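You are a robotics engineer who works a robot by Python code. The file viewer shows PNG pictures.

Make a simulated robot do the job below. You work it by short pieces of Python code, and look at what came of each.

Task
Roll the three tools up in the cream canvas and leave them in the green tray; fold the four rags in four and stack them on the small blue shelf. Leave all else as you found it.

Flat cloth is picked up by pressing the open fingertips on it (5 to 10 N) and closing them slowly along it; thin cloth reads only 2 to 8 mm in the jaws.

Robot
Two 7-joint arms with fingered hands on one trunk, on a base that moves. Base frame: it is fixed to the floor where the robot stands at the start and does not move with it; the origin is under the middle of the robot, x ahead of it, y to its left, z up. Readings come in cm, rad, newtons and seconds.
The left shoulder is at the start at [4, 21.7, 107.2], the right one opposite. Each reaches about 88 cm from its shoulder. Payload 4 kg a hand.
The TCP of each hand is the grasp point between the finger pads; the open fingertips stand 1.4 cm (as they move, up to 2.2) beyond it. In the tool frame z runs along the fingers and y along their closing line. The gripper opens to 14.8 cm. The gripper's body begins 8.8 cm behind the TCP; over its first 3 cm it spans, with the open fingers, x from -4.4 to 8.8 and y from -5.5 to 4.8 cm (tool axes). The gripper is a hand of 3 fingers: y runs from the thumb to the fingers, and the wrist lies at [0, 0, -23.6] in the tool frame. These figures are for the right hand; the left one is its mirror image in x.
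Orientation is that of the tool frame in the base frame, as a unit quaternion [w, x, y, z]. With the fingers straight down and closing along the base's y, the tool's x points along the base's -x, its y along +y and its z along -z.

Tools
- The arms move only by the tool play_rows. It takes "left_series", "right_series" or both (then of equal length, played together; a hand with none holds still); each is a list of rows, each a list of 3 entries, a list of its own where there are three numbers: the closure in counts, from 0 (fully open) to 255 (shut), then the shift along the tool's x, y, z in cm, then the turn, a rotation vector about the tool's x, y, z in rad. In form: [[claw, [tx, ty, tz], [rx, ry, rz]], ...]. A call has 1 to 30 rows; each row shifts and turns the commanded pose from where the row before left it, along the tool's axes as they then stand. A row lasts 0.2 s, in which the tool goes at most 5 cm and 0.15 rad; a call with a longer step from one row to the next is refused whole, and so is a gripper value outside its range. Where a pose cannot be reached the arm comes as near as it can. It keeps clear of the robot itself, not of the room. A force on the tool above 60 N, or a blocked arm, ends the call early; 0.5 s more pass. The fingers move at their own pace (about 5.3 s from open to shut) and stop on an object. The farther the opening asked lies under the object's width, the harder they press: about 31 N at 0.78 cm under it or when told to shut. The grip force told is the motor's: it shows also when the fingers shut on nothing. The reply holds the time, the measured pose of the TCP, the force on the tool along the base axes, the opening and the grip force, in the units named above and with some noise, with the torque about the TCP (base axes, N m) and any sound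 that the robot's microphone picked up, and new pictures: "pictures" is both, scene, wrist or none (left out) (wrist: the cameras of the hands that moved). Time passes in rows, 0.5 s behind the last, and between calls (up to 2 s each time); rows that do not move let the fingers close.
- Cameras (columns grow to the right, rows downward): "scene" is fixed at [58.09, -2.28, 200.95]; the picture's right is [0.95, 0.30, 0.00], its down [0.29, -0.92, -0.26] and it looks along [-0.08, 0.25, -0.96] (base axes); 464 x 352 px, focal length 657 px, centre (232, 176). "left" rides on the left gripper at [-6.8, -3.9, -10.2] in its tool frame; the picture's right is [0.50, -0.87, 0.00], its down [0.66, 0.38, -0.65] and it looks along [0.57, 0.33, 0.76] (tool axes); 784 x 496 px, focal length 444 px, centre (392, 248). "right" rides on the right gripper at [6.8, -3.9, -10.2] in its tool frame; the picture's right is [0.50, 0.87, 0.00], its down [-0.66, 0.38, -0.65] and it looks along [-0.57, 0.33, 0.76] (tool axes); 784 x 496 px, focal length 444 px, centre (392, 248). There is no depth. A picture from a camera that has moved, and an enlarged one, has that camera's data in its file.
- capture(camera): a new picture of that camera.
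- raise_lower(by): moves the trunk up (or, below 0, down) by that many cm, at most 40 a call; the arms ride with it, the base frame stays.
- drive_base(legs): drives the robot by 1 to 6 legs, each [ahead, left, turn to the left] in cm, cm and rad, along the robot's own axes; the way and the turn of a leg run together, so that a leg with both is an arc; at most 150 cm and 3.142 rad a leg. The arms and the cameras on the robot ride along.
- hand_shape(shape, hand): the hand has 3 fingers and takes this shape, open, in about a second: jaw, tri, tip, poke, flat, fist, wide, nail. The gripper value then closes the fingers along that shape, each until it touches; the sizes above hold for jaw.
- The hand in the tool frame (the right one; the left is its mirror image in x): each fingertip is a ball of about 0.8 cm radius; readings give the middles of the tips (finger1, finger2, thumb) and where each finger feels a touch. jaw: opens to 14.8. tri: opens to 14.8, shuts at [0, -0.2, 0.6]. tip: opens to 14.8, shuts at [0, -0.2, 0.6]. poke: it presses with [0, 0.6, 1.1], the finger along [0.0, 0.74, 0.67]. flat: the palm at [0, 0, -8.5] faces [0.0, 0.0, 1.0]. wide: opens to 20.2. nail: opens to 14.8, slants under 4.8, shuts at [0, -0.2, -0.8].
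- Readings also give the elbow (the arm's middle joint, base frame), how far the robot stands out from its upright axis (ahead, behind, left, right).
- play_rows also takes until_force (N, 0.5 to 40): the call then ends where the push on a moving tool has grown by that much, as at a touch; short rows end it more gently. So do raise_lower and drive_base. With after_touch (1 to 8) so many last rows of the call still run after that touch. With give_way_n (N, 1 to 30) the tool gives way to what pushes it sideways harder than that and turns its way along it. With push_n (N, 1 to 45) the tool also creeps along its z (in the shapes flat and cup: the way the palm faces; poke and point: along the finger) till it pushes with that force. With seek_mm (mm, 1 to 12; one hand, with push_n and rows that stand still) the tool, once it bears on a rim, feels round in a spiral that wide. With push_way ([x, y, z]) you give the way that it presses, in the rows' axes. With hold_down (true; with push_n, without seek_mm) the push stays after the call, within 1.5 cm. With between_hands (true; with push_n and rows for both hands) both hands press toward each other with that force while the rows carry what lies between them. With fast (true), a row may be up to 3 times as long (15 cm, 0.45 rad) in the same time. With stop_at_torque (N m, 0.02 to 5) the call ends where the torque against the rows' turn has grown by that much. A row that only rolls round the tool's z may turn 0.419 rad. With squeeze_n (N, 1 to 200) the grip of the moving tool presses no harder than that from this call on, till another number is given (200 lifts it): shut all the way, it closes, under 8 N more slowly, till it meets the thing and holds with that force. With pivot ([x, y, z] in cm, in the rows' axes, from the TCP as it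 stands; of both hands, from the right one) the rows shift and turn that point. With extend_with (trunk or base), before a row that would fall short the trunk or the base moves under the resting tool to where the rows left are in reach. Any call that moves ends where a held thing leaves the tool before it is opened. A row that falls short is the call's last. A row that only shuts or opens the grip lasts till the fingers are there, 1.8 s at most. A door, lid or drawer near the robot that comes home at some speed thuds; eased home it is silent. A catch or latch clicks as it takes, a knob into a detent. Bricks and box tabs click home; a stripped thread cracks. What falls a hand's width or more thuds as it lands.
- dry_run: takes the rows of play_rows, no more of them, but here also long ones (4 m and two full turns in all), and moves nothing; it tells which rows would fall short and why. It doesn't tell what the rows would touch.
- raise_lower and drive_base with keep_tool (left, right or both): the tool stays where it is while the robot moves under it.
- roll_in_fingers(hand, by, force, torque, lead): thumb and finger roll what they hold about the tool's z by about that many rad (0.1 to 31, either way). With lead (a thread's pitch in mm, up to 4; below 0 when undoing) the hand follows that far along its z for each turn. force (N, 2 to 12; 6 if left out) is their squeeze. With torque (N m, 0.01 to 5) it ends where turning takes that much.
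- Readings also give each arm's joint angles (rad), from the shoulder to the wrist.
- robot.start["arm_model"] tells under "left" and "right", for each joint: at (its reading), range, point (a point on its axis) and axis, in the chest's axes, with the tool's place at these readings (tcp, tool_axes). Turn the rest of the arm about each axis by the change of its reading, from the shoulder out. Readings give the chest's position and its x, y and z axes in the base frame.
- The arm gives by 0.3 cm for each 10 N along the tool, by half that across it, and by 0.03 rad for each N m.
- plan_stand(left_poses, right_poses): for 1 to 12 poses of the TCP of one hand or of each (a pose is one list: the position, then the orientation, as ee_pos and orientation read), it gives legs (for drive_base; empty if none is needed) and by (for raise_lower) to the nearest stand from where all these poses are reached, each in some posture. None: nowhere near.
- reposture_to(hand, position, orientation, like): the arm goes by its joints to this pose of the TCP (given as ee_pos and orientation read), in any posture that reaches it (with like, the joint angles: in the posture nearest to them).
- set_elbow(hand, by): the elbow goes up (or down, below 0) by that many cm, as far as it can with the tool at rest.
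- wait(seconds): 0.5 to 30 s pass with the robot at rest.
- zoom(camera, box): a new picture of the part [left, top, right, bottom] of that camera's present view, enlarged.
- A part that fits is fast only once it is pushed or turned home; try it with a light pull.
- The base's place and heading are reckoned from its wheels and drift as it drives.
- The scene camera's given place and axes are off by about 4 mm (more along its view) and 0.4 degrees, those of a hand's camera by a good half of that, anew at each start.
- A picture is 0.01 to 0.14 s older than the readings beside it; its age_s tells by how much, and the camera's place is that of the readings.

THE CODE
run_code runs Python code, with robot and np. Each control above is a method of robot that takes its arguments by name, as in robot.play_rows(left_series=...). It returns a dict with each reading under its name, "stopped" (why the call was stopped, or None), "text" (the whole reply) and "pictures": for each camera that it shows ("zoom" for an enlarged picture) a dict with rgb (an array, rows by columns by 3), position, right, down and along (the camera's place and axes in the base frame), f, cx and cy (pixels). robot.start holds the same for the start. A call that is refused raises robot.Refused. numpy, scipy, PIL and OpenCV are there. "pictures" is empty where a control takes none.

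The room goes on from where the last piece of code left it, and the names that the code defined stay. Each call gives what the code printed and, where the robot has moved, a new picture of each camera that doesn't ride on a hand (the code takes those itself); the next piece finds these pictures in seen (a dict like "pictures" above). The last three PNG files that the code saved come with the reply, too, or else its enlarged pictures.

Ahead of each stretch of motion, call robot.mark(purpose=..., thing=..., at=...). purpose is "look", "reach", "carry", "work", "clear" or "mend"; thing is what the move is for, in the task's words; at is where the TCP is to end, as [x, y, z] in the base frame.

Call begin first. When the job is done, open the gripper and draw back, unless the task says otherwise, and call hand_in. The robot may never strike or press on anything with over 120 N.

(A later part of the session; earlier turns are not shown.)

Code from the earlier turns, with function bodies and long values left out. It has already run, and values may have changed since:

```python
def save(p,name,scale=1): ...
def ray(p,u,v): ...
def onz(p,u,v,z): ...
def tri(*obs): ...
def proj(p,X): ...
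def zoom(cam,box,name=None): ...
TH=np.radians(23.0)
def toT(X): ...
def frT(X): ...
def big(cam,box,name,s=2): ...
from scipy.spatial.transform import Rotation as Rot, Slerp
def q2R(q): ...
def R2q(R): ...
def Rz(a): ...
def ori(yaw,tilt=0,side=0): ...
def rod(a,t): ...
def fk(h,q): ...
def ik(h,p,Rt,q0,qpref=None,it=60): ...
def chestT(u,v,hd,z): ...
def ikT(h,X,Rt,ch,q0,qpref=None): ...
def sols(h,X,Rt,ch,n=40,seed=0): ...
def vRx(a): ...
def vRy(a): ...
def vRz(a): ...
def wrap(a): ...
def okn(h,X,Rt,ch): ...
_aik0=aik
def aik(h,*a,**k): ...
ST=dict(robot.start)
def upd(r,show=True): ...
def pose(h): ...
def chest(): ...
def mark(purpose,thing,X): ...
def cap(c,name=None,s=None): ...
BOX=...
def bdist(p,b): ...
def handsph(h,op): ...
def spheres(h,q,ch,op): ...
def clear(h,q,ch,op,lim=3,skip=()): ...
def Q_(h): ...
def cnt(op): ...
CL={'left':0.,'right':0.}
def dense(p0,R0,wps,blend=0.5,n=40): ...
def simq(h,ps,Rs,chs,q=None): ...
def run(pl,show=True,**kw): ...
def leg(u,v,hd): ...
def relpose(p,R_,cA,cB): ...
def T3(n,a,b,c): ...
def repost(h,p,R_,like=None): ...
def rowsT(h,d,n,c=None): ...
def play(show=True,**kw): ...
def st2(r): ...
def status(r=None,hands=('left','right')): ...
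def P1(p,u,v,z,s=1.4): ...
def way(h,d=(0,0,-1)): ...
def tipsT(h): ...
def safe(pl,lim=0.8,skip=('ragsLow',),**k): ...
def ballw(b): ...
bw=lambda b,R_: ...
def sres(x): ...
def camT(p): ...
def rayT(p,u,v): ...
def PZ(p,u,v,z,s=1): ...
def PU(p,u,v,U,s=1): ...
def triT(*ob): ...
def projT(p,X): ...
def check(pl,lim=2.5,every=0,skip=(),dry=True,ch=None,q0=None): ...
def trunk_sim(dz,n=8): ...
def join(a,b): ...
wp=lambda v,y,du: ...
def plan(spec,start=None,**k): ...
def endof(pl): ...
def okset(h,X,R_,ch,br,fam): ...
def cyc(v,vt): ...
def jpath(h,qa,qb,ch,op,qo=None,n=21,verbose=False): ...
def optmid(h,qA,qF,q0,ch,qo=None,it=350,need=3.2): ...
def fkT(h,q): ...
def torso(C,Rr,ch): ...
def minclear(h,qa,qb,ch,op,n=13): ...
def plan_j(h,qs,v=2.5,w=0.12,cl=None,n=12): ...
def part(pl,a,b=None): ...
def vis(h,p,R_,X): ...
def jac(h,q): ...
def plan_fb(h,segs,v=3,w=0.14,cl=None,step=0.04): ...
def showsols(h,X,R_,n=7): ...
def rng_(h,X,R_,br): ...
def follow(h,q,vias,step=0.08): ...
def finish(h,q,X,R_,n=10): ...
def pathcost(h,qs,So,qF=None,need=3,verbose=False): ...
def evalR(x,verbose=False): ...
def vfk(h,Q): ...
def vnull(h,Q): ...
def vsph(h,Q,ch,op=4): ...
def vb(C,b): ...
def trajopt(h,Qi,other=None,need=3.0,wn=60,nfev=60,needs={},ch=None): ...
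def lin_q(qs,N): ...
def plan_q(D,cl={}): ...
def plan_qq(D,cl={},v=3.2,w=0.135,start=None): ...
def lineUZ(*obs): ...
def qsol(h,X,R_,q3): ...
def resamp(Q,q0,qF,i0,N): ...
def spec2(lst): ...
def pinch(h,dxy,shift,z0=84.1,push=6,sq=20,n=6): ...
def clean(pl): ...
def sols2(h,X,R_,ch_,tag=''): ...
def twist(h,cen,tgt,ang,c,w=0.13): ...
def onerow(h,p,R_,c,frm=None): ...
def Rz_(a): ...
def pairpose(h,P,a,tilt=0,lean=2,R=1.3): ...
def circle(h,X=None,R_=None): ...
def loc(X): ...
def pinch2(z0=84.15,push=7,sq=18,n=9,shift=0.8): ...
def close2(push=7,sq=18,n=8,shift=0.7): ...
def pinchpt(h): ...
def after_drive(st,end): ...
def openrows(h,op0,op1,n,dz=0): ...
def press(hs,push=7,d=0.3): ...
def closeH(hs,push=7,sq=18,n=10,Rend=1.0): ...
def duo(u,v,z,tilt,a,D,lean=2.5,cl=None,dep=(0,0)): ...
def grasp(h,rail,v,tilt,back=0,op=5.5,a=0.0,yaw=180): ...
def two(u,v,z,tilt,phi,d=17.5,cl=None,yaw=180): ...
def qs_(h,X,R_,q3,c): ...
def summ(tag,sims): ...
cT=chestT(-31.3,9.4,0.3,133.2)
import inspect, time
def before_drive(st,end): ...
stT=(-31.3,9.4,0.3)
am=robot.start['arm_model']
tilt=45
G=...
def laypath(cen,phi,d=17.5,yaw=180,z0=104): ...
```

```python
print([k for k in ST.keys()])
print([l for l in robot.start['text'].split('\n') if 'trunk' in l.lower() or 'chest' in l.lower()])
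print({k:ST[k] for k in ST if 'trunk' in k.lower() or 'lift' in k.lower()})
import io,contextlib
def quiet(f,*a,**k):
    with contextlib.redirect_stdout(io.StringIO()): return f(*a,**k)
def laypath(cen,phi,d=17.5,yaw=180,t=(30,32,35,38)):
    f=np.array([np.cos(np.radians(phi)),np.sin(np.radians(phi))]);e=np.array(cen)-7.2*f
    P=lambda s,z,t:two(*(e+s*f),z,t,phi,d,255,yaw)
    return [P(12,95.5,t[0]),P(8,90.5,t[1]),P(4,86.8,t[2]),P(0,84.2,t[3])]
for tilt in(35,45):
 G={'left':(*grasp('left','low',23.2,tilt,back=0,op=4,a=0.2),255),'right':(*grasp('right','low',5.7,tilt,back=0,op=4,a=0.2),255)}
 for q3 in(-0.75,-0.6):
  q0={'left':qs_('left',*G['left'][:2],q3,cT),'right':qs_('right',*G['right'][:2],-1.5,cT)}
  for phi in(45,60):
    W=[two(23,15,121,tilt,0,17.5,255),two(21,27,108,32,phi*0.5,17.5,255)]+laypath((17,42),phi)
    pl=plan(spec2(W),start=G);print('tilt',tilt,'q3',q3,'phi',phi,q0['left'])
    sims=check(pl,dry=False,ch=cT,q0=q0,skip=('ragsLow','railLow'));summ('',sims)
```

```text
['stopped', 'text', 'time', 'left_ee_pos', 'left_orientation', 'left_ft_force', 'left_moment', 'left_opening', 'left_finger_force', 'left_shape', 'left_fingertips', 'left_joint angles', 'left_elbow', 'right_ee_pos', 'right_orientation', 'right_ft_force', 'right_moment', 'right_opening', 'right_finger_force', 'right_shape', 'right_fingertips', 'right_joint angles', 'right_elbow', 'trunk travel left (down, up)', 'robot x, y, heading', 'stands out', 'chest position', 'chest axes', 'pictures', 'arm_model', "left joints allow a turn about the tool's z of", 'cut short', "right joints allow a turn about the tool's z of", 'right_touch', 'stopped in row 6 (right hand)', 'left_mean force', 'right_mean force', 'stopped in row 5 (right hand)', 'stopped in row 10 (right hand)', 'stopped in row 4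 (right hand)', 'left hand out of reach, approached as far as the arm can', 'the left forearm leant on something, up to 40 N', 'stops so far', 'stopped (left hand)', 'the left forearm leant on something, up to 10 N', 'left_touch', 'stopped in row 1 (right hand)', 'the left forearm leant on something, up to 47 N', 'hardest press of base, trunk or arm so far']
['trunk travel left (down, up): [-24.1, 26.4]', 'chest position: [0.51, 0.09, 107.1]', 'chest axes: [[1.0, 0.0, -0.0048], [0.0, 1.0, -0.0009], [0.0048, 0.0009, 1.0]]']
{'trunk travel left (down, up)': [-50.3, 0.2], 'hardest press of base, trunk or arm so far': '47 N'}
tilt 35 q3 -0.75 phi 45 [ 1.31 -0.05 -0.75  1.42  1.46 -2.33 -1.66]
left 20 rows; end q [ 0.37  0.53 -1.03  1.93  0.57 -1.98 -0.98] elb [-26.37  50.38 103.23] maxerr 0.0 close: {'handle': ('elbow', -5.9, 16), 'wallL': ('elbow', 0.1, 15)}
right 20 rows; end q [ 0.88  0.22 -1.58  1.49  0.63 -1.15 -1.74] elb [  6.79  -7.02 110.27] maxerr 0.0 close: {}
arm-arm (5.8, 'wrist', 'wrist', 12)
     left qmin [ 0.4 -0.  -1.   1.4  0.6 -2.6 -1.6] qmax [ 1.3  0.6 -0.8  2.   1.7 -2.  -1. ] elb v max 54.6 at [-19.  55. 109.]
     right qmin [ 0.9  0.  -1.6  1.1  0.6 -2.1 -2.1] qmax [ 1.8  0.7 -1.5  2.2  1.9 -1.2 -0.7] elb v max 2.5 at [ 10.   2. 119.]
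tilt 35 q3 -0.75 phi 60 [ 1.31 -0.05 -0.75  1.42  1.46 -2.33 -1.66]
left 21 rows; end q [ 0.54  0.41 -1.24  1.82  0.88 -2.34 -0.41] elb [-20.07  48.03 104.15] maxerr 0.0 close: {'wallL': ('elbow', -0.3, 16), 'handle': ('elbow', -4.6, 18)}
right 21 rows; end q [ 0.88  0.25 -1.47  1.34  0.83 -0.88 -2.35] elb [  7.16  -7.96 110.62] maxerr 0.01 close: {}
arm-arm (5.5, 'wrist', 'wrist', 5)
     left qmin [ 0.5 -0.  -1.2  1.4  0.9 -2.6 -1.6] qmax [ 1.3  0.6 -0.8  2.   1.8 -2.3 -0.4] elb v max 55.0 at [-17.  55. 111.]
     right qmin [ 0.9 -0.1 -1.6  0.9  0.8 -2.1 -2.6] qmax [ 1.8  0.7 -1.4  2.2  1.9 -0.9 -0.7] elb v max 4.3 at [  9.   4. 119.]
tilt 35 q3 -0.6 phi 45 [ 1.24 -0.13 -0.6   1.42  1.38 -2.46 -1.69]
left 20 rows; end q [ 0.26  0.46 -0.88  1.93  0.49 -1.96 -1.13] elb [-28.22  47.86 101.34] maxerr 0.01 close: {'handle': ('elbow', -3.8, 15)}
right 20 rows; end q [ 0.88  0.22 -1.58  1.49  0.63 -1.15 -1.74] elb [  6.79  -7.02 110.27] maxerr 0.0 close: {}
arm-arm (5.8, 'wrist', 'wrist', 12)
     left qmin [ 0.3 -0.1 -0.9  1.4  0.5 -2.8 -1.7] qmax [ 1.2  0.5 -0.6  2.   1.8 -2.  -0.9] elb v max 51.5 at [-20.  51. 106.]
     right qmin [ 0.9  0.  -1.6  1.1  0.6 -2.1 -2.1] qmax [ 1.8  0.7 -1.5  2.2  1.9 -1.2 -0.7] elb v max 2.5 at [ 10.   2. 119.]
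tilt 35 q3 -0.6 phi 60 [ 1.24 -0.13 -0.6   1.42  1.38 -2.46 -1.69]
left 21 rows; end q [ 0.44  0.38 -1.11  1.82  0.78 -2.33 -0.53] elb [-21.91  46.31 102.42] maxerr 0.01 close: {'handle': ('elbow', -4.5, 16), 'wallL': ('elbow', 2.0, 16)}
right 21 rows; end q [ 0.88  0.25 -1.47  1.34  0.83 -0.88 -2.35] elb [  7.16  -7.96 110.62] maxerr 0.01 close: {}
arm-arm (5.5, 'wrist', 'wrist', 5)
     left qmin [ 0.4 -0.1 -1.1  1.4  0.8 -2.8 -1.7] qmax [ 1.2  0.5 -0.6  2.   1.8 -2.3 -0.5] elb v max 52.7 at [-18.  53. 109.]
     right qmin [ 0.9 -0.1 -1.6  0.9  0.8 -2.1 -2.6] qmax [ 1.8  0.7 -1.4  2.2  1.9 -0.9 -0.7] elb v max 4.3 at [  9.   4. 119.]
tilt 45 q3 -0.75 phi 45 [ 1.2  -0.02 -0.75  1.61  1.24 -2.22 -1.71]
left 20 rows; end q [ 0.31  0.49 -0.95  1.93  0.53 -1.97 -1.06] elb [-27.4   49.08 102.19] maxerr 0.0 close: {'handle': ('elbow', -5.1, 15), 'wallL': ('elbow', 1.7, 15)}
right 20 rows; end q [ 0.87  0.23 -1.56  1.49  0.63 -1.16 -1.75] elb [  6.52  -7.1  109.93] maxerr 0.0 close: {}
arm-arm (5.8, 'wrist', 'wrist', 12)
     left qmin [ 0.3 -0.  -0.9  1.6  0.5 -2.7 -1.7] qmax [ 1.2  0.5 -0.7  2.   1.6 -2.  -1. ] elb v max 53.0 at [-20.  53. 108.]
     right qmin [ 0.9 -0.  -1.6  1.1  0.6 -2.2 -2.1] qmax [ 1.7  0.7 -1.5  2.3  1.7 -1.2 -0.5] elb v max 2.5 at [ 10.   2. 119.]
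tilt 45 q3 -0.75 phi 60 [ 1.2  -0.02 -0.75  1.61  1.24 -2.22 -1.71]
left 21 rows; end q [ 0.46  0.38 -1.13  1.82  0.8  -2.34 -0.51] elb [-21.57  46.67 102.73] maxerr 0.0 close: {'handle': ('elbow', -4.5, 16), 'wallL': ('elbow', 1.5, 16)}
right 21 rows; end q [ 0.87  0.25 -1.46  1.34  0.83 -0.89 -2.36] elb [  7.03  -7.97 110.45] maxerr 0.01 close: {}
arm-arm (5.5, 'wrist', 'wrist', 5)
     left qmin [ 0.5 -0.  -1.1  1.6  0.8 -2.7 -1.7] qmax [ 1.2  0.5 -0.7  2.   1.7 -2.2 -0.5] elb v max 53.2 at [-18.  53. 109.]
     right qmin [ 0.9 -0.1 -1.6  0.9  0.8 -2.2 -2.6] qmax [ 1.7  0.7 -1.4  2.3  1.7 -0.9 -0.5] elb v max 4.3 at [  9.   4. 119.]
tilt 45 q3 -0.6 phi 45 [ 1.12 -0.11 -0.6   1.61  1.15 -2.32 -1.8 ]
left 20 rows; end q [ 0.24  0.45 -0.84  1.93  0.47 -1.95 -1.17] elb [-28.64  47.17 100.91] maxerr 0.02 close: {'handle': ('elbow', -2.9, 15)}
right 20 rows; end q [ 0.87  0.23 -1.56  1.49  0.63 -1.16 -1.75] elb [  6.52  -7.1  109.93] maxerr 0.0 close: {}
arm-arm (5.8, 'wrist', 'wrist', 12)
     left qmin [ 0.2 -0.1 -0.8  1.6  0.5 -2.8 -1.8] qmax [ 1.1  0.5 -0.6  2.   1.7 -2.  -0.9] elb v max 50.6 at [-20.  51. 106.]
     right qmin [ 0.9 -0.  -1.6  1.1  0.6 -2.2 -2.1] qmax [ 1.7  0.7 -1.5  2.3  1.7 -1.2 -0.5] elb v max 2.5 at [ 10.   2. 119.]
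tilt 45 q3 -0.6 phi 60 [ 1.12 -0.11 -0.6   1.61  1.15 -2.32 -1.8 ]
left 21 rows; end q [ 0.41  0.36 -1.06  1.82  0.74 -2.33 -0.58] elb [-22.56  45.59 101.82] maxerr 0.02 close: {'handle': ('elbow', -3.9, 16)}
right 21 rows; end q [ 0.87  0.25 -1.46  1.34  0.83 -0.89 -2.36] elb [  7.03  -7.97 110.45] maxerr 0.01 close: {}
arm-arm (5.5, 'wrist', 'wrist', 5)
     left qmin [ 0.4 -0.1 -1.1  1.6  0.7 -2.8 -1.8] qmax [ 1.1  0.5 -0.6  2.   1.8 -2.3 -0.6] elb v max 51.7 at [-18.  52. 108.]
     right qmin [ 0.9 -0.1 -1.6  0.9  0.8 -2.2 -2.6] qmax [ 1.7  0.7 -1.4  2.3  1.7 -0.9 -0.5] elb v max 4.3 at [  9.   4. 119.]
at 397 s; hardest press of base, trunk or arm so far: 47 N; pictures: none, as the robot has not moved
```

```python
RNG=np.array(am['left']['range']); RNGR=np.array(am['right']['range'])
def marg(h,Q):
    r=RNG if h=='left' else RNGR
    return np.minimum(Q-r[:,0],r[:,1]-Q)
def best_q(h,X,R_,c,op=1,skip=('ragsLow','table')):
    Q,E=aik(h,X,R_,c)
    if len(Q)==0: return None
    g=(Q[:,5]<0)&(Q[:,1]<1.5)&(Q[:,0]<2.6)
    if not g.any(): return None
    Q=Q[g];E=E[g];m=marg(h,Q).min(1);out=[]
    for q,e,mm in zip(Q,E,m):
        if mm<0.05: continue
        cl=clear(h,q,c,op,6,skip);d=min([v[1] for v in cl.values()]+[6]);out.append((min(mm/0.4,1)+min(d/5,1)*1.0,mm,d,q,e))
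    if not out: return None
    return max(out,key=lambda t:t[0])
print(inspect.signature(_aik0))
res=[]
for bv in(-4,2,8):
  for hd in(0.5,0.75,0.95):
    for cz in(133.2,124):
      c=chestT(-31.3,bv,hd,cz)
      for phi in(80,95):
        W=laypath((14.5,41),phi,t=(32,34,36,38));o=[]
        for w in(W[0],W[3]):
            for h in('left','right'):
                b=best_q(h,*w[h][:2],c);o.append((round(b[1],2),round(b[2],1),round(b[3][2],1)) if b else None)
        print(bv,hd,cz,phi,o)
```

```text
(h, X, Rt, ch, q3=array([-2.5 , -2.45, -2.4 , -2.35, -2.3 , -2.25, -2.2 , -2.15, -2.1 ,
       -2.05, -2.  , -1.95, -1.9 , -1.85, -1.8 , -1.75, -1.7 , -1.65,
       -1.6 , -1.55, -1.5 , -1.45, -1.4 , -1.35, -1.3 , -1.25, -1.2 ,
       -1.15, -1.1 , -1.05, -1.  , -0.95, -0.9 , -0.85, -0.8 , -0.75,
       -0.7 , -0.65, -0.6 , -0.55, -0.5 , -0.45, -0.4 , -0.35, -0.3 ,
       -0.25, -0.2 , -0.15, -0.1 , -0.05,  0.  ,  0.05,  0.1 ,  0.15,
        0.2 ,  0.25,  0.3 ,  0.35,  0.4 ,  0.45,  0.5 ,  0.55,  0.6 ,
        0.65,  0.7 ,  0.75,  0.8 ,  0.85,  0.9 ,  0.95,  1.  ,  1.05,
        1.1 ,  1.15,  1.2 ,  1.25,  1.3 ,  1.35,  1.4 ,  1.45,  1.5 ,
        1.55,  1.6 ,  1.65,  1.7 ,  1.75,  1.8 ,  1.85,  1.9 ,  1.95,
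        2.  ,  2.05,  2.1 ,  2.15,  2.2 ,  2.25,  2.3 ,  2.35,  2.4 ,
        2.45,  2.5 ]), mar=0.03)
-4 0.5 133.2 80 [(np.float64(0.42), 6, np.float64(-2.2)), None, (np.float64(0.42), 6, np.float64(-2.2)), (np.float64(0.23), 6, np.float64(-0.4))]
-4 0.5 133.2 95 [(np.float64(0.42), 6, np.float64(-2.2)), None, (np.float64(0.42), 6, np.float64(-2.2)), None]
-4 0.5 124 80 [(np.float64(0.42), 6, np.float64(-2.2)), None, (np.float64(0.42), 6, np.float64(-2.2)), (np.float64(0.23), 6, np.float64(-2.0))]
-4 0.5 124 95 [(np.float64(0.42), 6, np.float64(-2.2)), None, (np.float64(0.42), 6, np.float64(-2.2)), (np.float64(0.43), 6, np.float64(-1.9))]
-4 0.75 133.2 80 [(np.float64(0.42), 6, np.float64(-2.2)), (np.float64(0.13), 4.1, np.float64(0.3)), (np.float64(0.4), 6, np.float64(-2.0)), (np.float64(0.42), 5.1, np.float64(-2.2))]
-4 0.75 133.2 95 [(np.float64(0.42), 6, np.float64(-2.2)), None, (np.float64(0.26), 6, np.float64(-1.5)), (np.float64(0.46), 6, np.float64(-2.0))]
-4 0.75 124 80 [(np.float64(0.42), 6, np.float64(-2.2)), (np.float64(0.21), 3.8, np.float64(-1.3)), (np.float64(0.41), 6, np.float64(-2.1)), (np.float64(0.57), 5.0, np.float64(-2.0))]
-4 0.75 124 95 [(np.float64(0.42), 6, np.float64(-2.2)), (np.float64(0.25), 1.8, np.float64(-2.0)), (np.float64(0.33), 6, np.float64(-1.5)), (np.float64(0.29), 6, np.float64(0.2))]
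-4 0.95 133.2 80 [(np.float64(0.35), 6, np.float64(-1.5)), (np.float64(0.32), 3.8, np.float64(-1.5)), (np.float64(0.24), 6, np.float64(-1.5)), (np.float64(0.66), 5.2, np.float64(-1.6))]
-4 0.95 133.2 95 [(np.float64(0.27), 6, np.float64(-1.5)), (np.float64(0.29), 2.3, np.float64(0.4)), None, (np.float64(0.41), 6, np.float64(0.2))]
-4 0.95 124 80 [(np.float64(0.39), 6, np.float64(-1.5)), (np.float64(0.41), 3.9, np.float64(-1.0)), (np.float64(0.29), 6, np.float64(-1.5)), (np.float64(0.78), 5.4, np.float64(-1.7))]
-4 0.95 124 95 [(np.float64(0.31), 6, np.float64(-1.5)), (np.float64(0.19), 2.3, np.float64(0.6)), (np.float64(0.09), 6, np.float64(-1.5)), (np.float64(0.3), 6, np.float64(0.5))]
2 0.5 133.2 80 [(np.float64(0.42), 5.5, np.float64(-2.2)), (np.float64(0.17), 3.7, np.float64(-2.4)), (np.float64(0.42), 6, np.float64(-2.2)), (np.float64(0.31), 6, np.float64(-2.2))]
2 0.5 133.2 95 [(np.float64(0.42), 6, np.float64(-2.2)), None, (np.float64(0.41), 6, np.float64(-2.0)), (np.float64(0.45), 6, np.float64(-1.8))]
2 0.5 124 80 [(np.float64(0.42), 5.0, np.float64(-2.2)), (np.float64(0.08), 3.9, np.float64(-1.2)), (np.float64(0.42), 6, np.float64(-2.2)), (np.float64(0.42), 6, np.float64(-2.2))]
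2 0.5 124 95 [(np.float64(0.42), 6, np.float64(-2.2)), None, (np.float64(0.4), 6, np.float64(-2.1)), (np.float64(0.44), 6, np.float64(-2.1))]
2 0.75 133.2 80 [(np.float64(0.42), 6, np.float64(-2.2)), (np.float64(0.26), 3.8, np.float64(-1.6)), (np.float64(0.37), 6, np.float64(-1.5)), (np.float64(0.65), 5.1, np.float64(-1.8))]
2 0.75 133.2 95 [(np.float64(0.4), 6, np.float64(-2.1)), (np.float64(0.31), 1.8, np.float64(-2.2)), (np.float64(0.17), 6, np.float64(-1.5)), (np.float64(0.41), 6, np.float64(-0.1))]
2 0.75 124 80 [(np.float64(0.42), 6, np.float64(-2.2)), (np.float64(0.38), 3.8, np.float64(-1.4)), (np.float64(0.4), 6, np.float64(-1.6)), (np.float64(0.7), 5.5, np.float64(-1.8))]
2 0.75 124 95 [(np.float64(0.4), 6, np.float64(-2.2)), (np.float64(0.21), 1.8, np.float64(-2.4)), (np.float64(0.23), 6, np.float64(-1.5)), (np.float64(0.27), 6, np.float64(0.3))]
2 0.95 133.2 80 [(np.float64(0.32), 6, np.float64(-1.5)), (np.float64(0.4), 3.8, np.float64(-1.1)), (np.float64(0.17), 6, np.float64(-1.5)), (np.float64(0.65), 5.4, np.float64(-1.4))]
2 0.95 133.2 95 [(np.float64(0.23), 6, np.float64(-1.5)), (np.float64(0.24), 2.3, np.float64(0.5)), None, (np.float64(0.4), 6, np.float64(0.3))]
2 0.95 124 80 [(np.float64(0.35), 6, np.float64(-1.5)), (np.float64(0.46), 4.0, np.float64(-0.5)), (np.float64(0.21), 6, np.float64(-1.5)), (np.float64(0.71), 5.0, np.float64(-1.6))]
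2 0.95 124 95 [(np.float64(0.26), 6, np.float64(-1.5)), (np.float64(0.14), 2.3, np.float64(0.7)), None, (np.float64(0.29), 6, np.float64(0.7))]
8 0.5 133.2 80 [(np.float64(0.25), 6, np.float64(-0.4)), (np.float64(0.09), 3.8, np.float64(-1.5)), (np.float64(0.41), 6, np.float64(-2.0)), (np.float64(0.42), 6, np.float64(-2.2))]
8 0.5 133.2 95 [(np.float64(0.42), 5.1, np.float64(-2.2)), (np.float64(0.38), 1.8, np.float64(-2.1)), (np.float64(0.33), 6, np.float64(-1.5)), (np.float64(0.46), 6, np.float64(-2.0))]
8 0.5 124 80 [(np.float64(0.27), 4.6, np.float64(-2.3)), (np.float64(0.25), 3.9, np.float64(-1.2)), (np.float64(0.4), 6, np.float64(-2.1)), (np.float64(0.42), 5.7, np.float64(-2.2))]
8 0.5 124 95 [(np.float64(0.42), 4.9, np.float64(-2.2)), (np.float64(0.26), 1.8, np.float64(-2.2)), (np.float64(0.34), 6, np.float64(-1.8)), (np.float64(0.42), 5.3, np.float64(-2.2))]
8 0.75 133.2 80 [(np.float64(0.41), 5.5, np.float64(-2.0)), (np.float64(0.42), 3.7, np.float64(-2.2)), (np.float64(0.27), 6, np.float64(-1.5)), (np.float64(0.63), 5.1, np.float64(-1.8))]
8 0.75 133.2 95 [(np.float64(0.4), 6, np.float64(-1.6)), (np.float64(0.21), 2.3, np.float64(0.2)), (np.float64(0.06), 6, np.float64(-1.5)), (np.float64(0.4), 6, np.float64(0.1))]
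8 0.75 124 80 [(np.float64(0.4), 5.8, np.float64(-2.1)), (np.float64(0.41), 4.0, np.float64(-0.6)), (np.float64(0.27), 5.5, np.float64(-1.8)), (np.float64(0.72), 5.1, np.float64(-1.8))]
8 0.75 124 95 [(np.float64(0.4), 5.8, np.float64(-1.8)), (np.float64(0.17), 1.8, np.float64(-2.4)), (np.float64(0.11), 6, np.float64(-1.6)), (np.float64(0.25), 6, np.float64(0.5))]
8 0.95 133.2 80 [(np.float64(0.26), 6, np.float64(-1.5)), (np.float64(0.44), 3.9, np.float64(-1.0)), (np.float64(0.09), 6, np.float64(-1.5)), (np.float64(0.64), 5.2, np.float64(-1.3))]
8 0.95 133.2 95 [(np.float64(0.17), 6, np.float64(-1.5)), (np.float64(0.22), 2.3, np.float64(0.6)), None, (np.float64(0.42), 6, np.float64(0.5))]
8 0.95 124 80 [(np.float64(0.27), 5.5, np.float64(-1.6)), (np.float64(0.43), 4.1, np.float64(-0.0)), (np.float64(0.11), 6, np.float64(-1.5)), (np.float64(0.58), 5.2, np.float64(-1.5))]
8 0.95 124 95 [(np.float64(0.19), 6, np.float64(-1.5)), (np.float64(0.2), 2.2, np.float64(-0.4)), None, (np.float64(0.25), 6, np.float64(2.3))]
at 397 s; hardest press of base, trunk or arm so far: 47 N; pictures: none, as the robot has not moved
```

```python
import itertools
t0=time.time()
def ev(poses,c):
    o=[]
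    for w in poses:
        for h in('left','right'):
            b=best_q(h,*w[h][:2],c);o.append((round(float(b[1]),2),round(float(b[2]),1),round(float(b[3][2]),1)) if b else (0,0,0))
    return o
res=[]
for bv,hd,cz,phi in itertools.product((0,4,8),(0.45,0.55,0.65,0.75),(133.2,125),(66,74,82)):
    c=chestT(-31.3,bv,hd,cz);cen=(13.5,41)
    W=laypath(cen,phi,t=(34,35,36,38));P=duo(*cen,83.0,0,phi-90,11,1.0)
    o=ev([W[0],W[3],P],c);res.append((min(x[0] for x in o),bv,hd,cz,phi,o))
res.sort(key=lambda t:-t[0])
for r in res[:14]: print(r)
print(time.time()-t0)
```

```text
(0.37, 4, 0.55, 125, 74, [(0.37, 4.2, -2.2), (0.41, 5.9, -2.1), (0.42, 6.0, -2.1), (0.42, 5.5, -2.1), (0.42, 6.0, -2.1), (0.41, 6.0, -1.8)])
(0.35, 8, 0.55, 133.2, 74, [(0.35, 6.0, -0.5), (0.42, 5.9, -2.1), (0.41, 6.0, -2.1), (0.42, 5.6, -2.1), (0.4, 6.0, -2.1), (0.4, 6.0, -2.1)])
(0.34, 4, 0.65, 125, 74, [(0.42, 5.3, -2.1), (0.42, 5.5, -2.1), (0.41, 6.0, -2.1), (0.57, 5.2, -2.0), (0.34, 6.0, -1.5), (0.42, 6.0, -2.1)])
(0.34, 8, 0.45, 133.2, 74, [(0.34, 6.0, -0.4), (0.34, 5.9, -1.9), (0.42, 6.0, -2.1), (0.42, 6.0, -2.1), (0.42, 6.0, -2.1), (0.34, 6.0, -1.5)])
(0.34, 8, 0.55, 133.2, 66, [(0.41, 6.0, -0.6), (0.42, 6.0, -2.1), (0.42, 6.0, -2.1), (0.42, 5.8, -2.1), (0.34, 6.0, -2.0), (0.4, 6.0, -2.1)])
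(0.34, 8, 0.65, 125, 82, [(0.42, 4.8, -2.1), (0.36, 4.7, -1.4), (0.34, 4.9, -1.9), (0.62, 5.1, -1.9), (0.4, 6.0, -2.0), (0.42, 6.0, -2.1)])
(0.33, 8, 0.45, 133.2, 66, [(0.41, 6.0, -0.4), (0.42, 6.0, -2.1), (0.42, 6.0, -2.1), (0.42, 6.0, -2.1), (0.42, 6.0, -2.1), (0.33, 6.0, -1.5)])
(0.32, 8, 0.65, 125, 74, [(0.32, 5.0, -2.2), (0.61, 5.5, -1.3), (0.36, 5.3, -2.0), (0.57, 5.0, -2.0), (0.39, 5.2, -1.7), (0.42, 6.0, -2.1)])
(0.3, 4, 0.65, 125, 82, [(0.42, 6.0, -2.1), (0.3, 4.7, -1.4), (0.4, 6.0, -1.9), (0.6, 5.4, -1.9), (0.4, 6.0, -1.9), (0.42, 6.0, -2.1)])
(0.27, 8, 0.55, 125, 82, [(0.32, 4.8, -2.2), (0.27, 4.7, -1.4), (0.41, 5.2, -1.9), (0.47, 5.1, -2.1), (0.42, 5.2, -2.1), (0.42, 6.0, -2.1)])
(0.27, 8, 0.65, 125, 66, [(0.27, 4.4, -2.3), (0.86, 5.0, -1.4), (0.4, 5.7, -2.1), (0.57, 5.1, -2.0), (0.34, 6.0, -1.5), (0.42, 6.0, -2.1)])
(0.26, 0, 0.55, 125, 74, [(0.42, 5.8, -2.1), (0.35, 6.0, -1.5), (0.42, 6.0, -2.1), (0.42, 6.0, -2.1), (0.42, 6.0, -2.1), (0.26, 6.0, -1.5)])
(0.26, 4, 0.45, 125, 66, [(0.26, 6.0, -0.1), (0.4, 6.0, -2.1), (0.42, 5.3, -2.1), (0.42, 6.0, -2.1), (0.42, 6.0, -2.1), (0.26, 6.0, -1.5)])
(0.25, 0, 0.55, 125, 66, [(0.42, 4.9, -2.1), (0.42, 6.0, -2.1), (0.42, 6.0, -2.1), (0.42, 6.0, -2.1), (0.35, 6.0, -2.1), (0.25, 6.0, -1.5)])
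4.57751727104187
at 397 s; hardest press of base, trunk or arm so far: 47 N; pictures: none, as the robot has not moved
```

```python
def worst_elbow(X,R_,c):
    Q,E=aik('left',X,R_,c);g=(Q[:,5]<0)&(Q[:,1]<1.5)&(Q[:,0]<2.6);w={}
    for q in Q[g][::2]:
        for k,v in clear('left',q,c,1,9,[n for n in BOX if n not in('wallL','handle')]).items():
            if k not in w or v[1]<w[k][1]: w[k]=(*v,round(float(q[2]),1))
    return w
for bv,hd,cz in((4,0.6,133.2),(4,0.6,128),(6,0.6,133.2),(5,0.55,130)):
    c=chestT(-31.3,bv,hd,cz);cen=(13.5,41);phi=74
    W=laypath(cen,phi,t=(34,35,36,38));P=duo(*cen,83.0,0,phi-90,11,1.0);P2=duo(*cen,90,0,phi-90,11,1.0)
    print(bv,hd,cz,ev([W[0],W[3],P],c))
    for w in W+[P,P2]: print('   ',worst_elbow(*w['left'][:2],c))
    for w in(W[0],W[3],P):
        for h in('left','right'):
            Q,E=aik(h,*w[h][:2],c);g=(Q[:,5]<0)&(Q[:,1]<1.5)&(Q[:,0]<2.6);Q=Q[g];m=marg(h,Q).min(1)
            print('      ',h,'q3 range with margin>.15:',Q[m>.15][:,2].min().round(2) if (m>.15).any() else None,Q[m>.15][:,2].max().round(2) if (m>.15).any() else None,'q4',Q[0,3].round(2) if len(Q) else None)
```

```text
4 0.6 133.2 [(0.41, 6.0, -0.6), (0.42, 5.9, -2.1), (0.42, 6.0, -2.1), (0.42, 5.4, -2.1), (0, 0, 0), (0.4, 6.0, -1.8)]
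    {'wallL': ('elbow', 3.4, -1.8), 'handle': ('elbow', 2.0, -1.2)}
    {'wallL': ('elbow', 5.9, -1.9), 'handle': ('elbow', 2.5, -1.4)}
    {'wallL': ('elbow', 8.6, -1.9), 'handle': ('elbow', 3.8, -1.6)}
    {'handle': ('elbow', 5.9, -1.7)}
    {}
    {'wallL': ('cam', 7.0, -2.5)}
       left q3 range with margin>.15: -2.4 -0.25 q4 1.67
       right q3 range with margin>.15: -2.4 -0.65 q4 1.13
       left q3 range with margin>.15: -2.4 -0.5 q4 1.58
       right q3 range with margin>.15: -2.4 0.15 q4 1.44
       left q3 range with margin>.15: None None q4 None
       right q3 range with margin>.15: -2.4 -0.45 q4 0.92
4 0.6 128 [(0.37, 5.0, -2.2), (0.42, 5.9, -2.1), (0.42, 6.0, -2.1), (0.47, 5.1, -2.1), (0.4, 6.0, -1.7), (0.41, 6.0, -2.0)]
    {'wallL': ('elbow', 2.5, -1.7), 'handle': ('elbow', -0.5, -1.2)}
    {'wallL': ('elbow', 4.7, -1.8), 'handle': ('elbow', 0.1, -1.4)}
    {'wallL': ('elbow', 7.3, -1.9), 'handle': ('elbow', 1.4, -1.6)}
    {'handle': ('elbow', 3.8, -1.8)}
    {'wallL': ('cam', 7.0, -2.5)}
    {'wallL': ('cam', 7.0, -2.4), 'handle': ('elbow', 7.0, -1.1)}
       left q3 range with margin>.15: -2.4 -0.25 q4 1.75
       right q3 range with margin>.15: -2.4 -0.4 q4 1.22
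       left q3 range with margin>.15: -2.4 -0.55 q4 1.72
       right q3 range with margin>.15: -2.4 -0.6 q4 1.58
       left q3 range with margin>.15: -2.4 0.25 q4 0.44
       right q3 range with margin>.15: -2.4 -0.4 q4 1.08
6 0.6 133.2 [(0.38, 6.0, -0.5), (0.42, 5.9, -2.1), (0.41, 6.0, -2.1), (0.42, 5.0, -2.1), (0, 0, 0), (0.41, 6.0, -2.1)]
    {'wallL': ('elbow', 2.2, -1.8), 'handle': ('elbow', 0.8, -1.2)}
    {'wallL': ('elbow', 4.9, -1.9), 'handle': ('elbow', 1.4, -1.4)}
    {'wallL': ('elbow', 7.8, -1.9), 'handle': ('elbow', 2.8, -1.6)}
    {'handle': ('elbow', 5.1, -1.7)}
    {}
    {'wallL': ('cam', 7.0, -2.5)}
       left q3 range with margin>.15: -2.4 -0.3 q4 1.69
       right q3 range with margin>.15: -2.4 -0.6 q4 1.22
       left q3 range with margin>.15: -2.4 -0.6 q4 1.57
       right q3 range with margin>.15: -2.4 0.2 q4 1.49
       left q3 range with margin>.15: None None q4 None
       right q3 range with margin>.15: -2.4 -0.35 q4 1.04
5 0.55 130 [(0.3, 6.0, -0.4), (0.42, 5.9, -2.1), (0.42, 6.0, -2.1), (0.42, 5.6, -2.1), (0.42, 6.0, -2.1), (0.4, 6.0, -1.8)]
    {'wallL': ('elbow', 1.5, -1.8), 'handle': ('elbow', -0.8, -1.2)}
    {'wallL': ('elbow', 3.9, -1.8), 'handle': ('elbow', -0.3, -1.4)}
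    {'wallL': ('elbow', 6.7, -1.9), 'handle': ('elbow', 1.2, -1.6)}
    {'handle': ('elbow', 3.5, -1.7)}
    {'wallL': ('cam', 7.0, -2.5), 'handle': ('elbow', 7.3, -1.3)}
    {'wallL': ('cam', 7.0, -2.4), 'handle': ('elbow', 5.7, -1.0)}
       left q3 range with margin>.15: -2.4 -0.2 q4 1.78
       right q3 range with margin>.15: -2.4 -0.55 q4 1.17
       left q3 range with margin>.15: -2.4 -0.5 q4 1.7
       right q3 range with margin>.15: -2.4 -0.8 q4 1.51
       left q3 range with margin>.15: -2.4 0.3 q4 0.58
       right q3 range with margin>.15: -2.4 -0.5 q4 1.01
at 397 s; hardest press of base, trunk or arm so far: 47 N; pictures: none, as the robot has not moved
```

```python
print(robot.start['stands out'],ST['stands out'])
from PIL import Image, ImageDraw
Zb=zoom('scene',[0,170,240,352])
im=Image.fromarray(np.clip((Zb['rgb']/255.)**0.6*255,0,255).astype('uint8')).resize((Zb['rgb'].shape[1]*2,Zb['rgb'].shape[0]*2));d=ImageDraw.Draw(im)
for R_,z,col in((26,25,'yellow'),(30,25,'red'),(26,38,'cyan')):
    pts=[tuple(2*projT(Zb,[-31.33+R_*np.cos(a),9.37+R_*np.sin(a),z])) for a in np.linspace(0,2*np.pi,80)];d.line(pts,fill=col,width=1)
im.save('b.png')
im=Image.fromarray(robot.start['pictures']['scene']['rgb']).resize((928,704));im.save('b2.png')
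print(camT(Zb)[0])
```

```text
[52.0, 28.0, 52.0, 31.0] [60.0, 28.0, 31.0, 52.0]
[ 12.56  -2.12 200.7 ]
at 397 s; hardest press of base, trunk or arm so far: 47 N; pictures: b.png, b2.png
```

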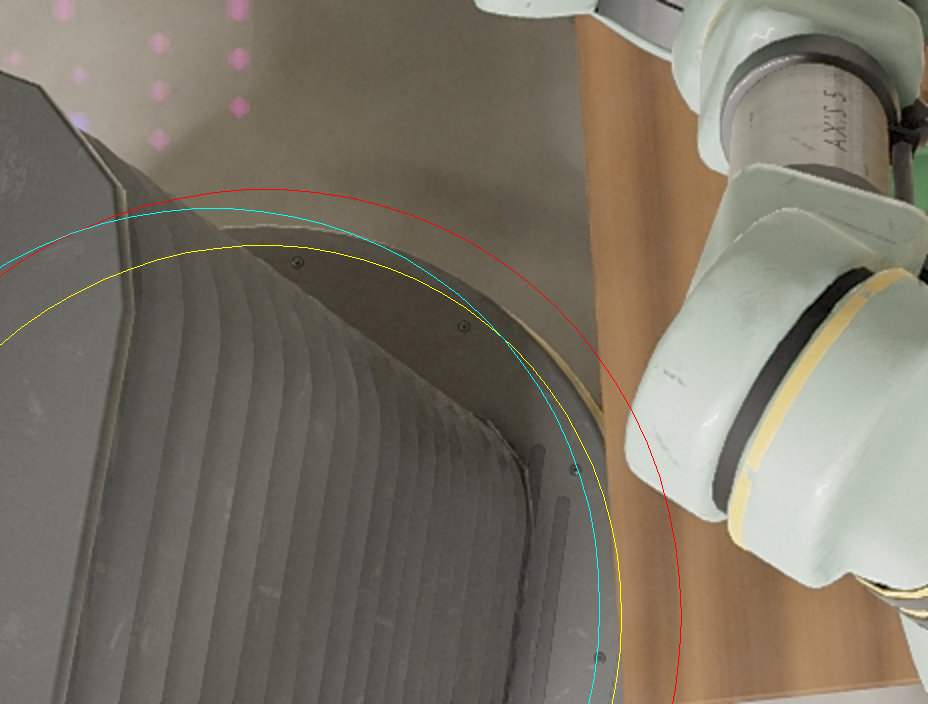

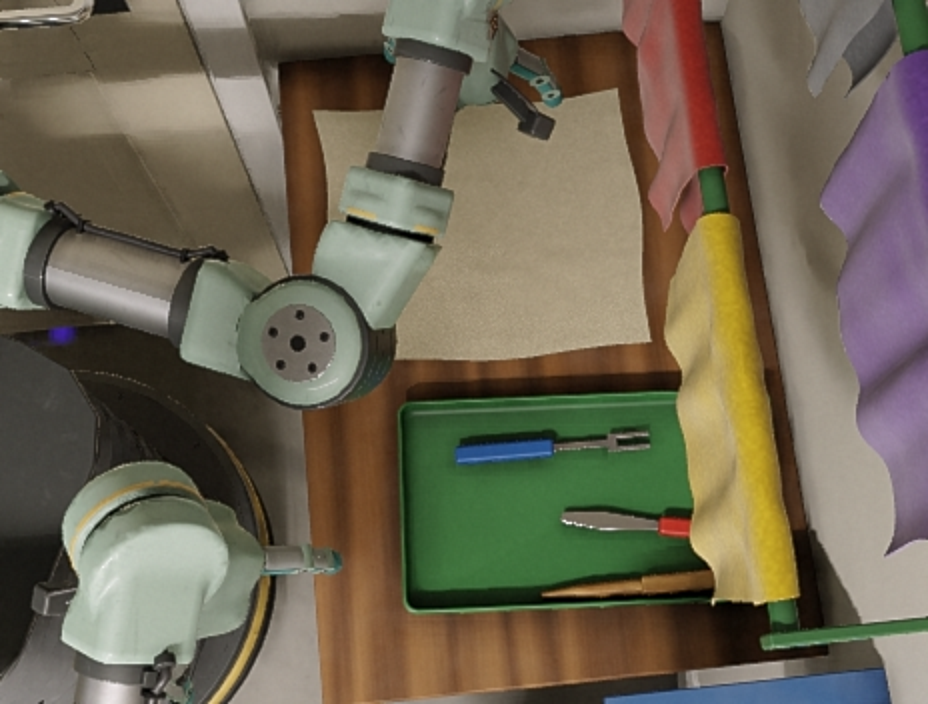

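```python
def mv(stA,stB,end):
    M=Rz_(np.degrees(stB[2]-stA[2]));a=np.array([stA[0],stA[1],0]);b=np.array([stB[0],stB[1],0])
    return {h:(b+M@(p-a),M@R_,c) for h,(p,R_,c) in end.items()}
def cst(st,z=133.2): return np.array([st[0]+0.6*np.cos(st[2]),st[1]+0.6*np.sin(st[2]),z]),Rz(st[2])
def stnow():
    b=ST['robot x, y, heading'];p=toT([b[0],b[1],0]);return (p[0],p[1],b[2]-TH)
def sweep(stA,stB,q,op,skip=(),z=133.2,lim=3):
    w={}
    for t in np.linspace(0,1,25):
        s=np.array(stA)*(1-t)+np.array(stB)*t
        for h in q:
            for k,v in clear(h,q[h],cst(s,z),op,lim,skip).items():
                if (h,k) not in w or v[1]<w[h,k][1]: w[h,k]=(*v,round(float(t),2))
    print('sweep',w)
def qend(sims): return {h:sims[h][-1][0] for h in sims}
def mreport(sims):
    for h,sm in sims.items():
        m=marg(h,np.array([s[0] for s in sm]));i,j=np.unravel_index(m.argmin(),m.shape);print('   ',h,'min margin',m.min().round(2),'joint',j+1,'row',i)
stA=(-31.3,4,0.2);stB=(-31.3,4,0.72);tilt=40
E={'left':(*grasp('left','low',23.2,tilt,back=7,op=4,a=0.2),cnt(4.8)),'right':(*grasp('right','low',5.7,tilt,back=7,op=4,a=0.2),cnt(4.8))}
G={'left':(*grasp('left','low',23.2,tilt,back=0,op=4,a=0.2),255),'right':(*grasp('right','low',5.7,tilt,back=0,op=4,a=0.2),255)}
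B=mv(stA,stnow(),E);p1=plan({h:[B[h]] for h in B});print({h:B[h][0].round(1) for h in B});s1=check(p1,dry=False);mreport(s1)
sweep(stnow(),stA,qend(s1),4.8)
p2=plan({h:[G[h]] for h in G},start=E);s2=check(p2,dry=False,ch=cst(stA),q0=qend(s1),skip=('ragsLow','railLow'));mreport(s2)
for phi in(80,):
  for zc,uc,vc,pc in((113,18,16,45),(112,19,14,40),(110,17,17,50)):
    W=[two(23,14.5,122,tilt,5,17.5,255),two(uc,vc,zc,36,pc,17.5,255)]
    p3=plan(spec2(W),start=G);s3=check(p3,dry=False,ch=cst(stA),q0=qend(s2),skip=('ragsLow',),lim=2.5);mreport(s3)
    sweep(stA,stB,qend(s3),1,skip=('ragsLow',))
    C=mv(stA,stB,endof(p3));print('after turn',((C['left'][0]+C['right'][0])/2).round(1))
    p4=plan(spec2(laypath((15,41),phi,t=(35,36,37,38))),start=C);s4=check(p4,dry=False,ch=cst(stB),q0=qend(s3),skip=('ragsLow','table'),lim=4);mreport(s4);summ('',s4);print()
```

```text
{'left': array([ 28.9,   5.3, 129.5]), 'right': array([ 22.3, -10.9, 129.5])}
left 8 rows; end q [ 1.34  0.26 -0.7   1.83  1.92 -2.7  -1.21] elb [ 13.16  30.09 127.21] maxerr 0.02 close: {'ragsLow': ('tip', 0.3, 4), 'bracket': ('tip', 0.3, 4), 'railLow': ('tip', 0.2, 4)}
right 8 rows; end q [ 1.86  0.42 -1.48  1.9   1.95 -2.17 -0.78] elb [ -1.39 -31.03 143.47] maxerr 0.0 close: {}
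arm-arm (6.1, 'wrist', 'wrist', 8)
    left min margin 0.17 joint 6 row 8
    right min margin 0.25 joint 4 row 0
sweep {('left', 'ragsUp'): ('tip', 2.5, 0.17), ('left', 'railLow'): ('tip', 2.5, 0.0)}
left 4 rows; end q [ 1.12  0.05 -0.46  1.68  1.45 -2.61 -1.65] elb [  1.76  33.14 119.89] maxerr 0.01 close: {}
right 4 rows; end q [ 1.68  0.42 -1.43  1.8   1.73 -2.11 -0.93] elb [ 13.05 -21.75 137.5 ] maxerr 0.0 close: {}
arm-arm (6.1, 'wrist', 'wrist', 4)
    left min margin 0.16 joint 6 row 2
    right min margin 0.61 joint 4 row 0
left 10 rows; end q [ 1.64  0.26 -1.69  2.18  2.19 -2.53  0.31] elb [  2.36  39.56 135.74] maxerr 0.01 close: {'railLow': ('tip', -1.8, 0)}
right 10 rows; end q [ 1.27  0.57 -1.21  2.01  1.49 -1.68 -1.87] elb [ 11.02 -27.31 124.85] maxerr 0.0 close: {'railLow': ('tip', -1.8, 0), 'bracket': ('cam', 1.9, 10)}
arm-arm (5.1, 'wrist', 'wrist', 7)
    left min margin 0.02 joint 6 row 2
    right min margin 0.4 joint 4 row 6
sweep {('right', 'bracket'): ('elbow', 1.8, 1.0), ('right', 'railLow'): ('cam', 1.6, 0.04)}
after turn [  5.3  38.2 113.2]
left 12 rows; end q [ 0.79 -0.05 -1.54  1.35  1.04 -2.26 -0.26] elb [-19.8   36.49 107.91] maxerr 0.01 close: {'wallL': ('elbow', 3.1, 0)}
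right 12 rows; end q [ 0.71  0.6  -1.13  1.43  1.06 -0.83 -2.82] elb [ 14.48  -9.13 110.08] maxerr 0.0 close: {'bracket': ('elbow', 1.8, 0), 'railLow': ('elbow', 2.0, 0)}
arm-arm (6.1, 'wrist', 'wrist', 12)
    left min margin 0.26 joint 6 row 4
    right min margin 0.18 joint 7 row 12
     left qmin [ 0.8 -0.  -1.7  1.3  1.  -2.6 -0.4] qmax [ 1.6  0.3 -1.4  2.2  2.2 -2.3  0.3] elb v max 51.6 at [-20.  52. 134.]
     right qmin [ 0.7  0.4 -1.2  1.3  1.1 -1.7 -2.8] qmax [ 1.3  0.6 -1.1  2.   1.5 -0.8 -1.9] elb v max 1.6 at [ 16.   2. 116.]

left 9 rows; end q [ 1.56  0.25 -1.64  2.14  2.13 -2.58  0.22] elb [  2.59  39.2  132.94] maxerr 0.02 close: {'railLow': ('tip', -1.8, 0)}
right 9 rows; end q [ 1.26  0.62 -1.23  2.05  1.46 -1.68 -1.78] elb [ 10.36 -29.08 124.72] maxerr 0.0 close: {'railLow': ('tip', -1.8, 0), 'bracket': ('cam', 1.9, 9)}
arm-arm (5.3, 'wrist', 'wrist', 6)
    left min margin 0.02 joint 6 row 2
    right min margin 0.39 joint 4 row 5
sweep {('right', 'bracket'): ('cam', 1.8, 0.04), ('right', 'railLow'): ('cam', 1.7, 0.12)}
after turn [  7.1  37.  112.2]
left 12 rows; end q [ 0.78 -0.05 -1.53  1.35  1.02 -2.27 -0.27] elb [-19.98  36.32 107.66] maxerr 0.01 close: {'wallL': ('elbow', 3.3, 0)}
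right 12 rows; end q [ 0.72  0.61 -1.17  1.43  1.06 -0.81 -2.81] elb [ 14.8   -9.08 110.49] maxerr 0.0 close: {'bracket': ('elbow', 2.0, 0), 'railLow': ('elbow', 2.3, 0)}
arm-arm (6.0, 'wrist', 'wrist', 2)
    left min margin 0.23 joint 6 row 3
    right min margin 0.19 joint 7 row 12
     left qmin [ 0.8 -0.  -1.6  1.3  1.  -2.6 -0.4] qmax [ 1.6  0.3 -1.3  2.1  2.1 -2.3  0.2] elb v max 51.4 at [-19.  51. 133.]
     right qmin [ 0.7  0.4 -1.2  1.2  1.1 -1.7 -2.8] qmax [ 1.3  0.6 -1.2  2.1  1.5 -0.8 -1.8] elb v max 1.5 at [ 16.   2. 116.]

left 10 rows; end q [ 1.61  0.24 -1.77  2.18  2.17 -2.51  0.44] elb [  2.71  38.83 134.43] maxerr 0.01 close: {'railLow': ('tip', -1.8, 0)}
right 10 rows; end q [ 1.21  0.55 -1.22  1.98  1.43 -1.59 -2.01] elb [ 10.61 -26.74 122.77] maxerr 0.0 close: {'railLow': ('tip', -1.8, 0)}
arm-arm (4.8, 'wrist', 'wrist', 6)
    left min margin 0.02 joint 6 row 2
    right min margin 0.4 joint 4 row 5
sweep {('right', 'bracket'): ('elbow', 2.4, 1.0), ('right', 'railLow'): ('cam', 1.5, 0.0)}
after turn [  4.   38.5 110.2]
left 12 rows; end q [ 0.79 -0.05 -1.55  1.35  1.04 -2.26 -0.26] elb [-19.71  36.57 108.02] maxerr 0.01 close: {'wallL': ('elbow', 3.5, 1)}
right 12 rows; end q [ 0.72  0.6  -1.15  1.43  1.06 -0.82 -2.81] elb [ 14.67  -9.1  110.32] maxerr 0.0 close: {'bracket': ('elbow', 2.4, 0), 'railLow': ('elbow', 2.5, 0)}
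arm-arm (6.1, 'wrist', 'wrist', 12)
    left min margin 0.27 joint 6 row 4
    right min margin 0.19 joint 7 row 12
     left qmin [ 0.8 -0.  -1.8  1.3  1.  -2.6 -0.4] qmax [ 1.6  0.3 -1.4  2.2  2.2 -2.3  0.4] elb v max 51.2 at [-19.  51. 133.]
     right qmin [ 0.7  0.4 -1.2  1.2  1.1 -1.6 -2.8] qmax [ 1.2  0.6 -1.2  2.   1.4 -0.8 -2. ] elb v max 1.4 at [ 16.   1. 115.]
at 397 s; hardest press of base, trunk or arm so far: 47 N; pictures: none, as the robot has not moved
```

```python
qn={h:Q_(h) for h in('left','right')}
sweep(stnow(),stA,qn,5)
N=mv(stnow(),stA,{h:(*pose(h),CL[h]) for h in qn});print({h:N[h][0].round(1) for h in N})
tilt=42
E={'left':(*grasp('left','low',23.2,tilt,back=3.8,op=4,a=0.2),cnt(4.8)),'right':(*grasp('right','low',5.7,tilt,back=3.8,op=4,a=0.2),cnt(4.8))}
Wm={h:((N[h][0]*0.4+E[h][0]*0.6)+np.array([-2.5,0,1.5]),Rot.from_matrix([N[h][1],E[h][1]]).mean([.4,.6]).as_matrix(),cnt(4.8)) for h in E}
p1=plan(spec2([Wm,E]),start=N);s1=check(p1,dry=False,ch=cst(stA),q0=qn,every=2);mreport(s1)
Q,El=aik('left',*E['left'][:2],cst(stA),q3=np.linspace(-2,-0.4,9));g=(Q[:,5]<0)&(Q[:,1]<1.5)
for q,e in zip(Q[g],El[g]): print(q,e)
print(leg(*stA))
```

```text
sweep {('left', 'ragsLow'): ('tip', 1.3, 0.38)}
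{'left': array([ 23.7,  13.4, 117.8]), 'right': array([ 26.6,  -3.4, 115. ])}
   0 [ 1.01  0.11 -0.72  1.95  1.53 -2.43 -0.55] [ -0.44  34.52 116.  ] 0.0 {'ragsLow': ('tip', 2.0)}
   2 [ 1.1   0.16 -0.74  1.95  1.65 -2.5  -0.64] [  0.42  36.44 118.86] 0.0 {'ragsLow': ('tip', 1.8)}
   4 [ 1.19  0.22 -0.75  1.94  1.78 -2.57 -0.8 ] [  1.01  38.5  122.19] 0.0 {'ragsLow': ('tip', 1.6)}
   6 [ 1.22  0.21 -0.69  1.88  1.78 -2.63 -1.09] [  1.3   38.63 123.27] 0.0 {'railLow': ('tip', 1.9)}
   8 [ 1.2   0.16 -0.59  1.8   1.68 -2.66 -1.41] [  1.65  37.11 122.62] 0.0 {'ragsLow': ('tip', 1.4), 'railLow': ('tip', 2.1)}
left 8 rows; end q [ 1.2   0.16 -0.59  1.8   1.68 -2.66 -1.41] elb [  1.65  37.11 122.62] maxerr 0.01 close: {'ragsLow': ('tip', 1.4, 8), 'railLow': ('tip', 1.9, 6)}
   0 [ 1.41  0.77 -1.49  2.26  1.23 -1.94 -1.24] [  9.12 -33.69 129.08] 0.01 {}
   2 [ 1.51  0.69 -1.48  2.25  1.42 -2.07 -1.07] [ 10.63 -31.04 131.73] 0.0 {'ragsLow': ('tip', 1.8), 'bracket': ('tip', 2.2), 'railLow': ('tip', 1.1)}
   4 [ 1.64  0.59 -1.48  2.18  1.65 -2.16 -0.88] [ 11.83 -27.66 135.96] 0.0 {'ragsLow': ('tip', 0.1), 'bracket': ('tip', 1.4), 'railLow': ('tip', 1.2)}
   6 [ 1.73  0.5  -1.48  2.04  1.78 -2.17 -0.81] [ 12.34 -24.38 139.11] 0.0 {'ragsLow': ('tip', 2.1), 'railLow': ('tip', 1.2)}
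   8 [ 1.76  0.43 -1.46  1.89  1.82 -2.17 -0.81] [ 12.57 -21.94 140.36] 0.0 {'ragsLow': ('tip', 1.4), 'railLow': ('tip', 2.1)}
right 8 rows; end q [ 1.76  0.43 -1.46  1.89  1.82 -2.17 -0.81] elb [ 12.57 -21.94 140.36] maxerr 0.01 close: {'ragsLow': ('tip', 0.1, 4), 'bracket': ('tip', 1.2, 3), 'railLow': ('tip', 1.1, 2)}
arm-arm (6.1, 'wrist', 'wrist', 8)
    left min margin 0.2 joint 6 row 8
    right min margin 0.25 joint 4 row 0
[ 2.13  0.44 -2.    1.8   1.62 -1.17 -1.52] [ -4.93  44.55 150.28]
[ 1.99  0.48 -1.8   1.8   1.62 -1.36 -1.51] [ -3.84  46.04 146.39]
[ 1.85  0.5  -1.6   1.8   1.62 -1.55 -1.5 ] [ -2.79  46.74 142.45]
[ 1.71  0.49 -1.4   1.8   1.62 -1.74 -1.49] [ -1.77  46.68 138.45]
[ 1.57  0.45 -1.2   1.8   1.62 -1.93 -1.48] [ -0.8   45.84 134.41]
[ 1.44  0.39 -1.    1.8   1.63 -2.14 -1.47] [  0.13  44.13 130.36]
[ 1.31  0.3  -0.8   1.8   1.64 -2.37 -1.46] [  0.95  41.37 126.41]
[ 1.21  0.17 -0.6   1.8   1.66 -2.63 -1.43] [  1.61  37.41 122.81]
[0.006742358815357958, -5.406764926009483, 0.3914257279586959]
at 397 s; hardest press of base, trunk or arm so far: 47 N; pictures: none, as the robot has not moved
```

```python
mark('reach','yellow rag',E['left'][0])
r=robot.drive_base(legs=[leg(*stA)]);upd(r)
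N={h:(*pose(h),CL[h]) for h in qn}
Wm={h:((N[h][0]*0.55+E[h][0]*0.45)+np.array([-4.5 if h=='right' else -2.5,0,1.5]),Rot.from_matrix([N[h][1],E[h][1]]).mean([.5,.5]).as_matrix(),cnt(4.8)) for h in E}
p1=plan(spec2([Wm,E]));s1=check(p1,every=2);mreport(s1)
```

```text
* hardest press of base, trunk or arm so far 47 N
  * stops so far 1
L p [ 23.74  12.99 117.86] z [ 0.61 -0.18 -0.77] y [-0.6  -0.74 -0.3 ] open 4.8 grip 0.2 F [ 0.53 -1.31  3.5 ] elb [ -0.  35. 116.] q [ 1.03  0.13 -0.73  1.97  1.56 -2.45 -0.5 ]
R p [ 26.62  -3.78 115.01] z [ 0.76  0.1  -0.65] y [-0.59 -0.33 -0.74] open 5.05 grip 0.0 F [ 1.46 -1.93  2.4 ] elb [  9. -34. 129.] q [ 1.42  0.76 -1.49  2.28  1.25 -1.96 -1.23]
t 398.6 base [-30.98   3.73] 0.196 chest z 133.15
   0 [ 1.02  0.12 -0.72  1.96  1.54 -2.43 -0.53] [ -0.08  34.37 115.98] 0.01 {'ragsLow': ('tip', 1.9)}
   2 [ 1.1   0.17 -0.75  1.97  1.67 -2.51 -0.6 ] [  0.78  36.38 118.9 ] 0.0 {'ragsLow': ('tip', 2.0)}
   4 [ 1.2   0.23 -0.76  1.96  1.79 -2.58 -0.76] [  1.33  38.4  122.13] 0.0 {'ragsLow': ('tip', 1.7)}
   6 [ 1.21  0.22 -0.68  1.89  1.78 -2.64 -1.08] [  1.6   38.3  122.84] 0.0 {'ragsLow': ('tip', 2.2), 'railLow': ('tip', 1.5)}
   8 [ 1.2   0.18 -0.58  1.82  1.7  -2.68 -1.39] [  1.9   37.23 122.57] 0.0 {'ragsLow': ('tip', 1.4), 'railLow': ('tip', 2.1)}
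left 8 rows; end q [ 1.2   0.18 -0.58  1.82  1.7  -2.68 -1.39] elb [  1.9   37.23 122.57] maxerr 0.01 close: {'ragsLow': ('tip', 1.4, 8), 'railLow': ('tip', 1.5, 6)}
   0 [ 1.42  0.76 -1.49  2.26  1.24 -1.95 -1.24] [  9.03 -33.94 129.03] 0.0 {}
   2 [ 1.52  0.68 -1.49  2.28  1.45 -2.11 -1.02] [ 10.52 -31.35 131.82] 0.0 {'railLow': ('tip', 2.2)}
   4 [ 1.67  0.58 -1.5   2.24  1.69 -2.21 -0.79] [ 11.72 -27.85 136.39] 0.0 {'ragsLow': ('tip', 1.9)}
   6 [ 1.73  0.48 -1.48  2.06  1.79 -2.19 -0.78] [ 12.29 -24.57 138.88] 0.0 {'ragsLow': ('tip', 1.8), 'railLow': ('tip', 1.3)}
   8 [ 1.76  0.41 -1.45  1.89  1.82 -2.18 -0.81] [ 12.56 -21.9  140.07] 0.0 {'ragsLow': ('tip', 1.4), 'railLow': ('tip', 2.1)}
right 8 rows; end q [ 1.76  0.41 -1.45  1.89  1.82 -2.18 -0.81] elb [ 12.56 -21.9  140.07] maxerr 0.0 close: {'railLow': ('tip', 1.3, 6), 'ragsLow': ('tip', 1.4, 5)}
dry: ['every row is in reach']
arm-arm (6.1, 'wrist', 'wrist', 8)
    left min margin 0.18 joint 6 row 8
    right min margin 0.23 joint 4 row 2
at 399 s; hardest press of base, trunk or arm so far: 47 N; pictures: scene
```

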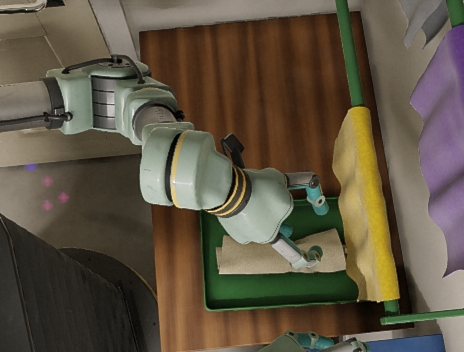

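```python
Ly0=cap('left','l.png');Ry0=cap('right','r.png')
```

```text
at 399 s; hardest press of base, trunk or arm so far: 47 N; pictures: l.png, r.png
```

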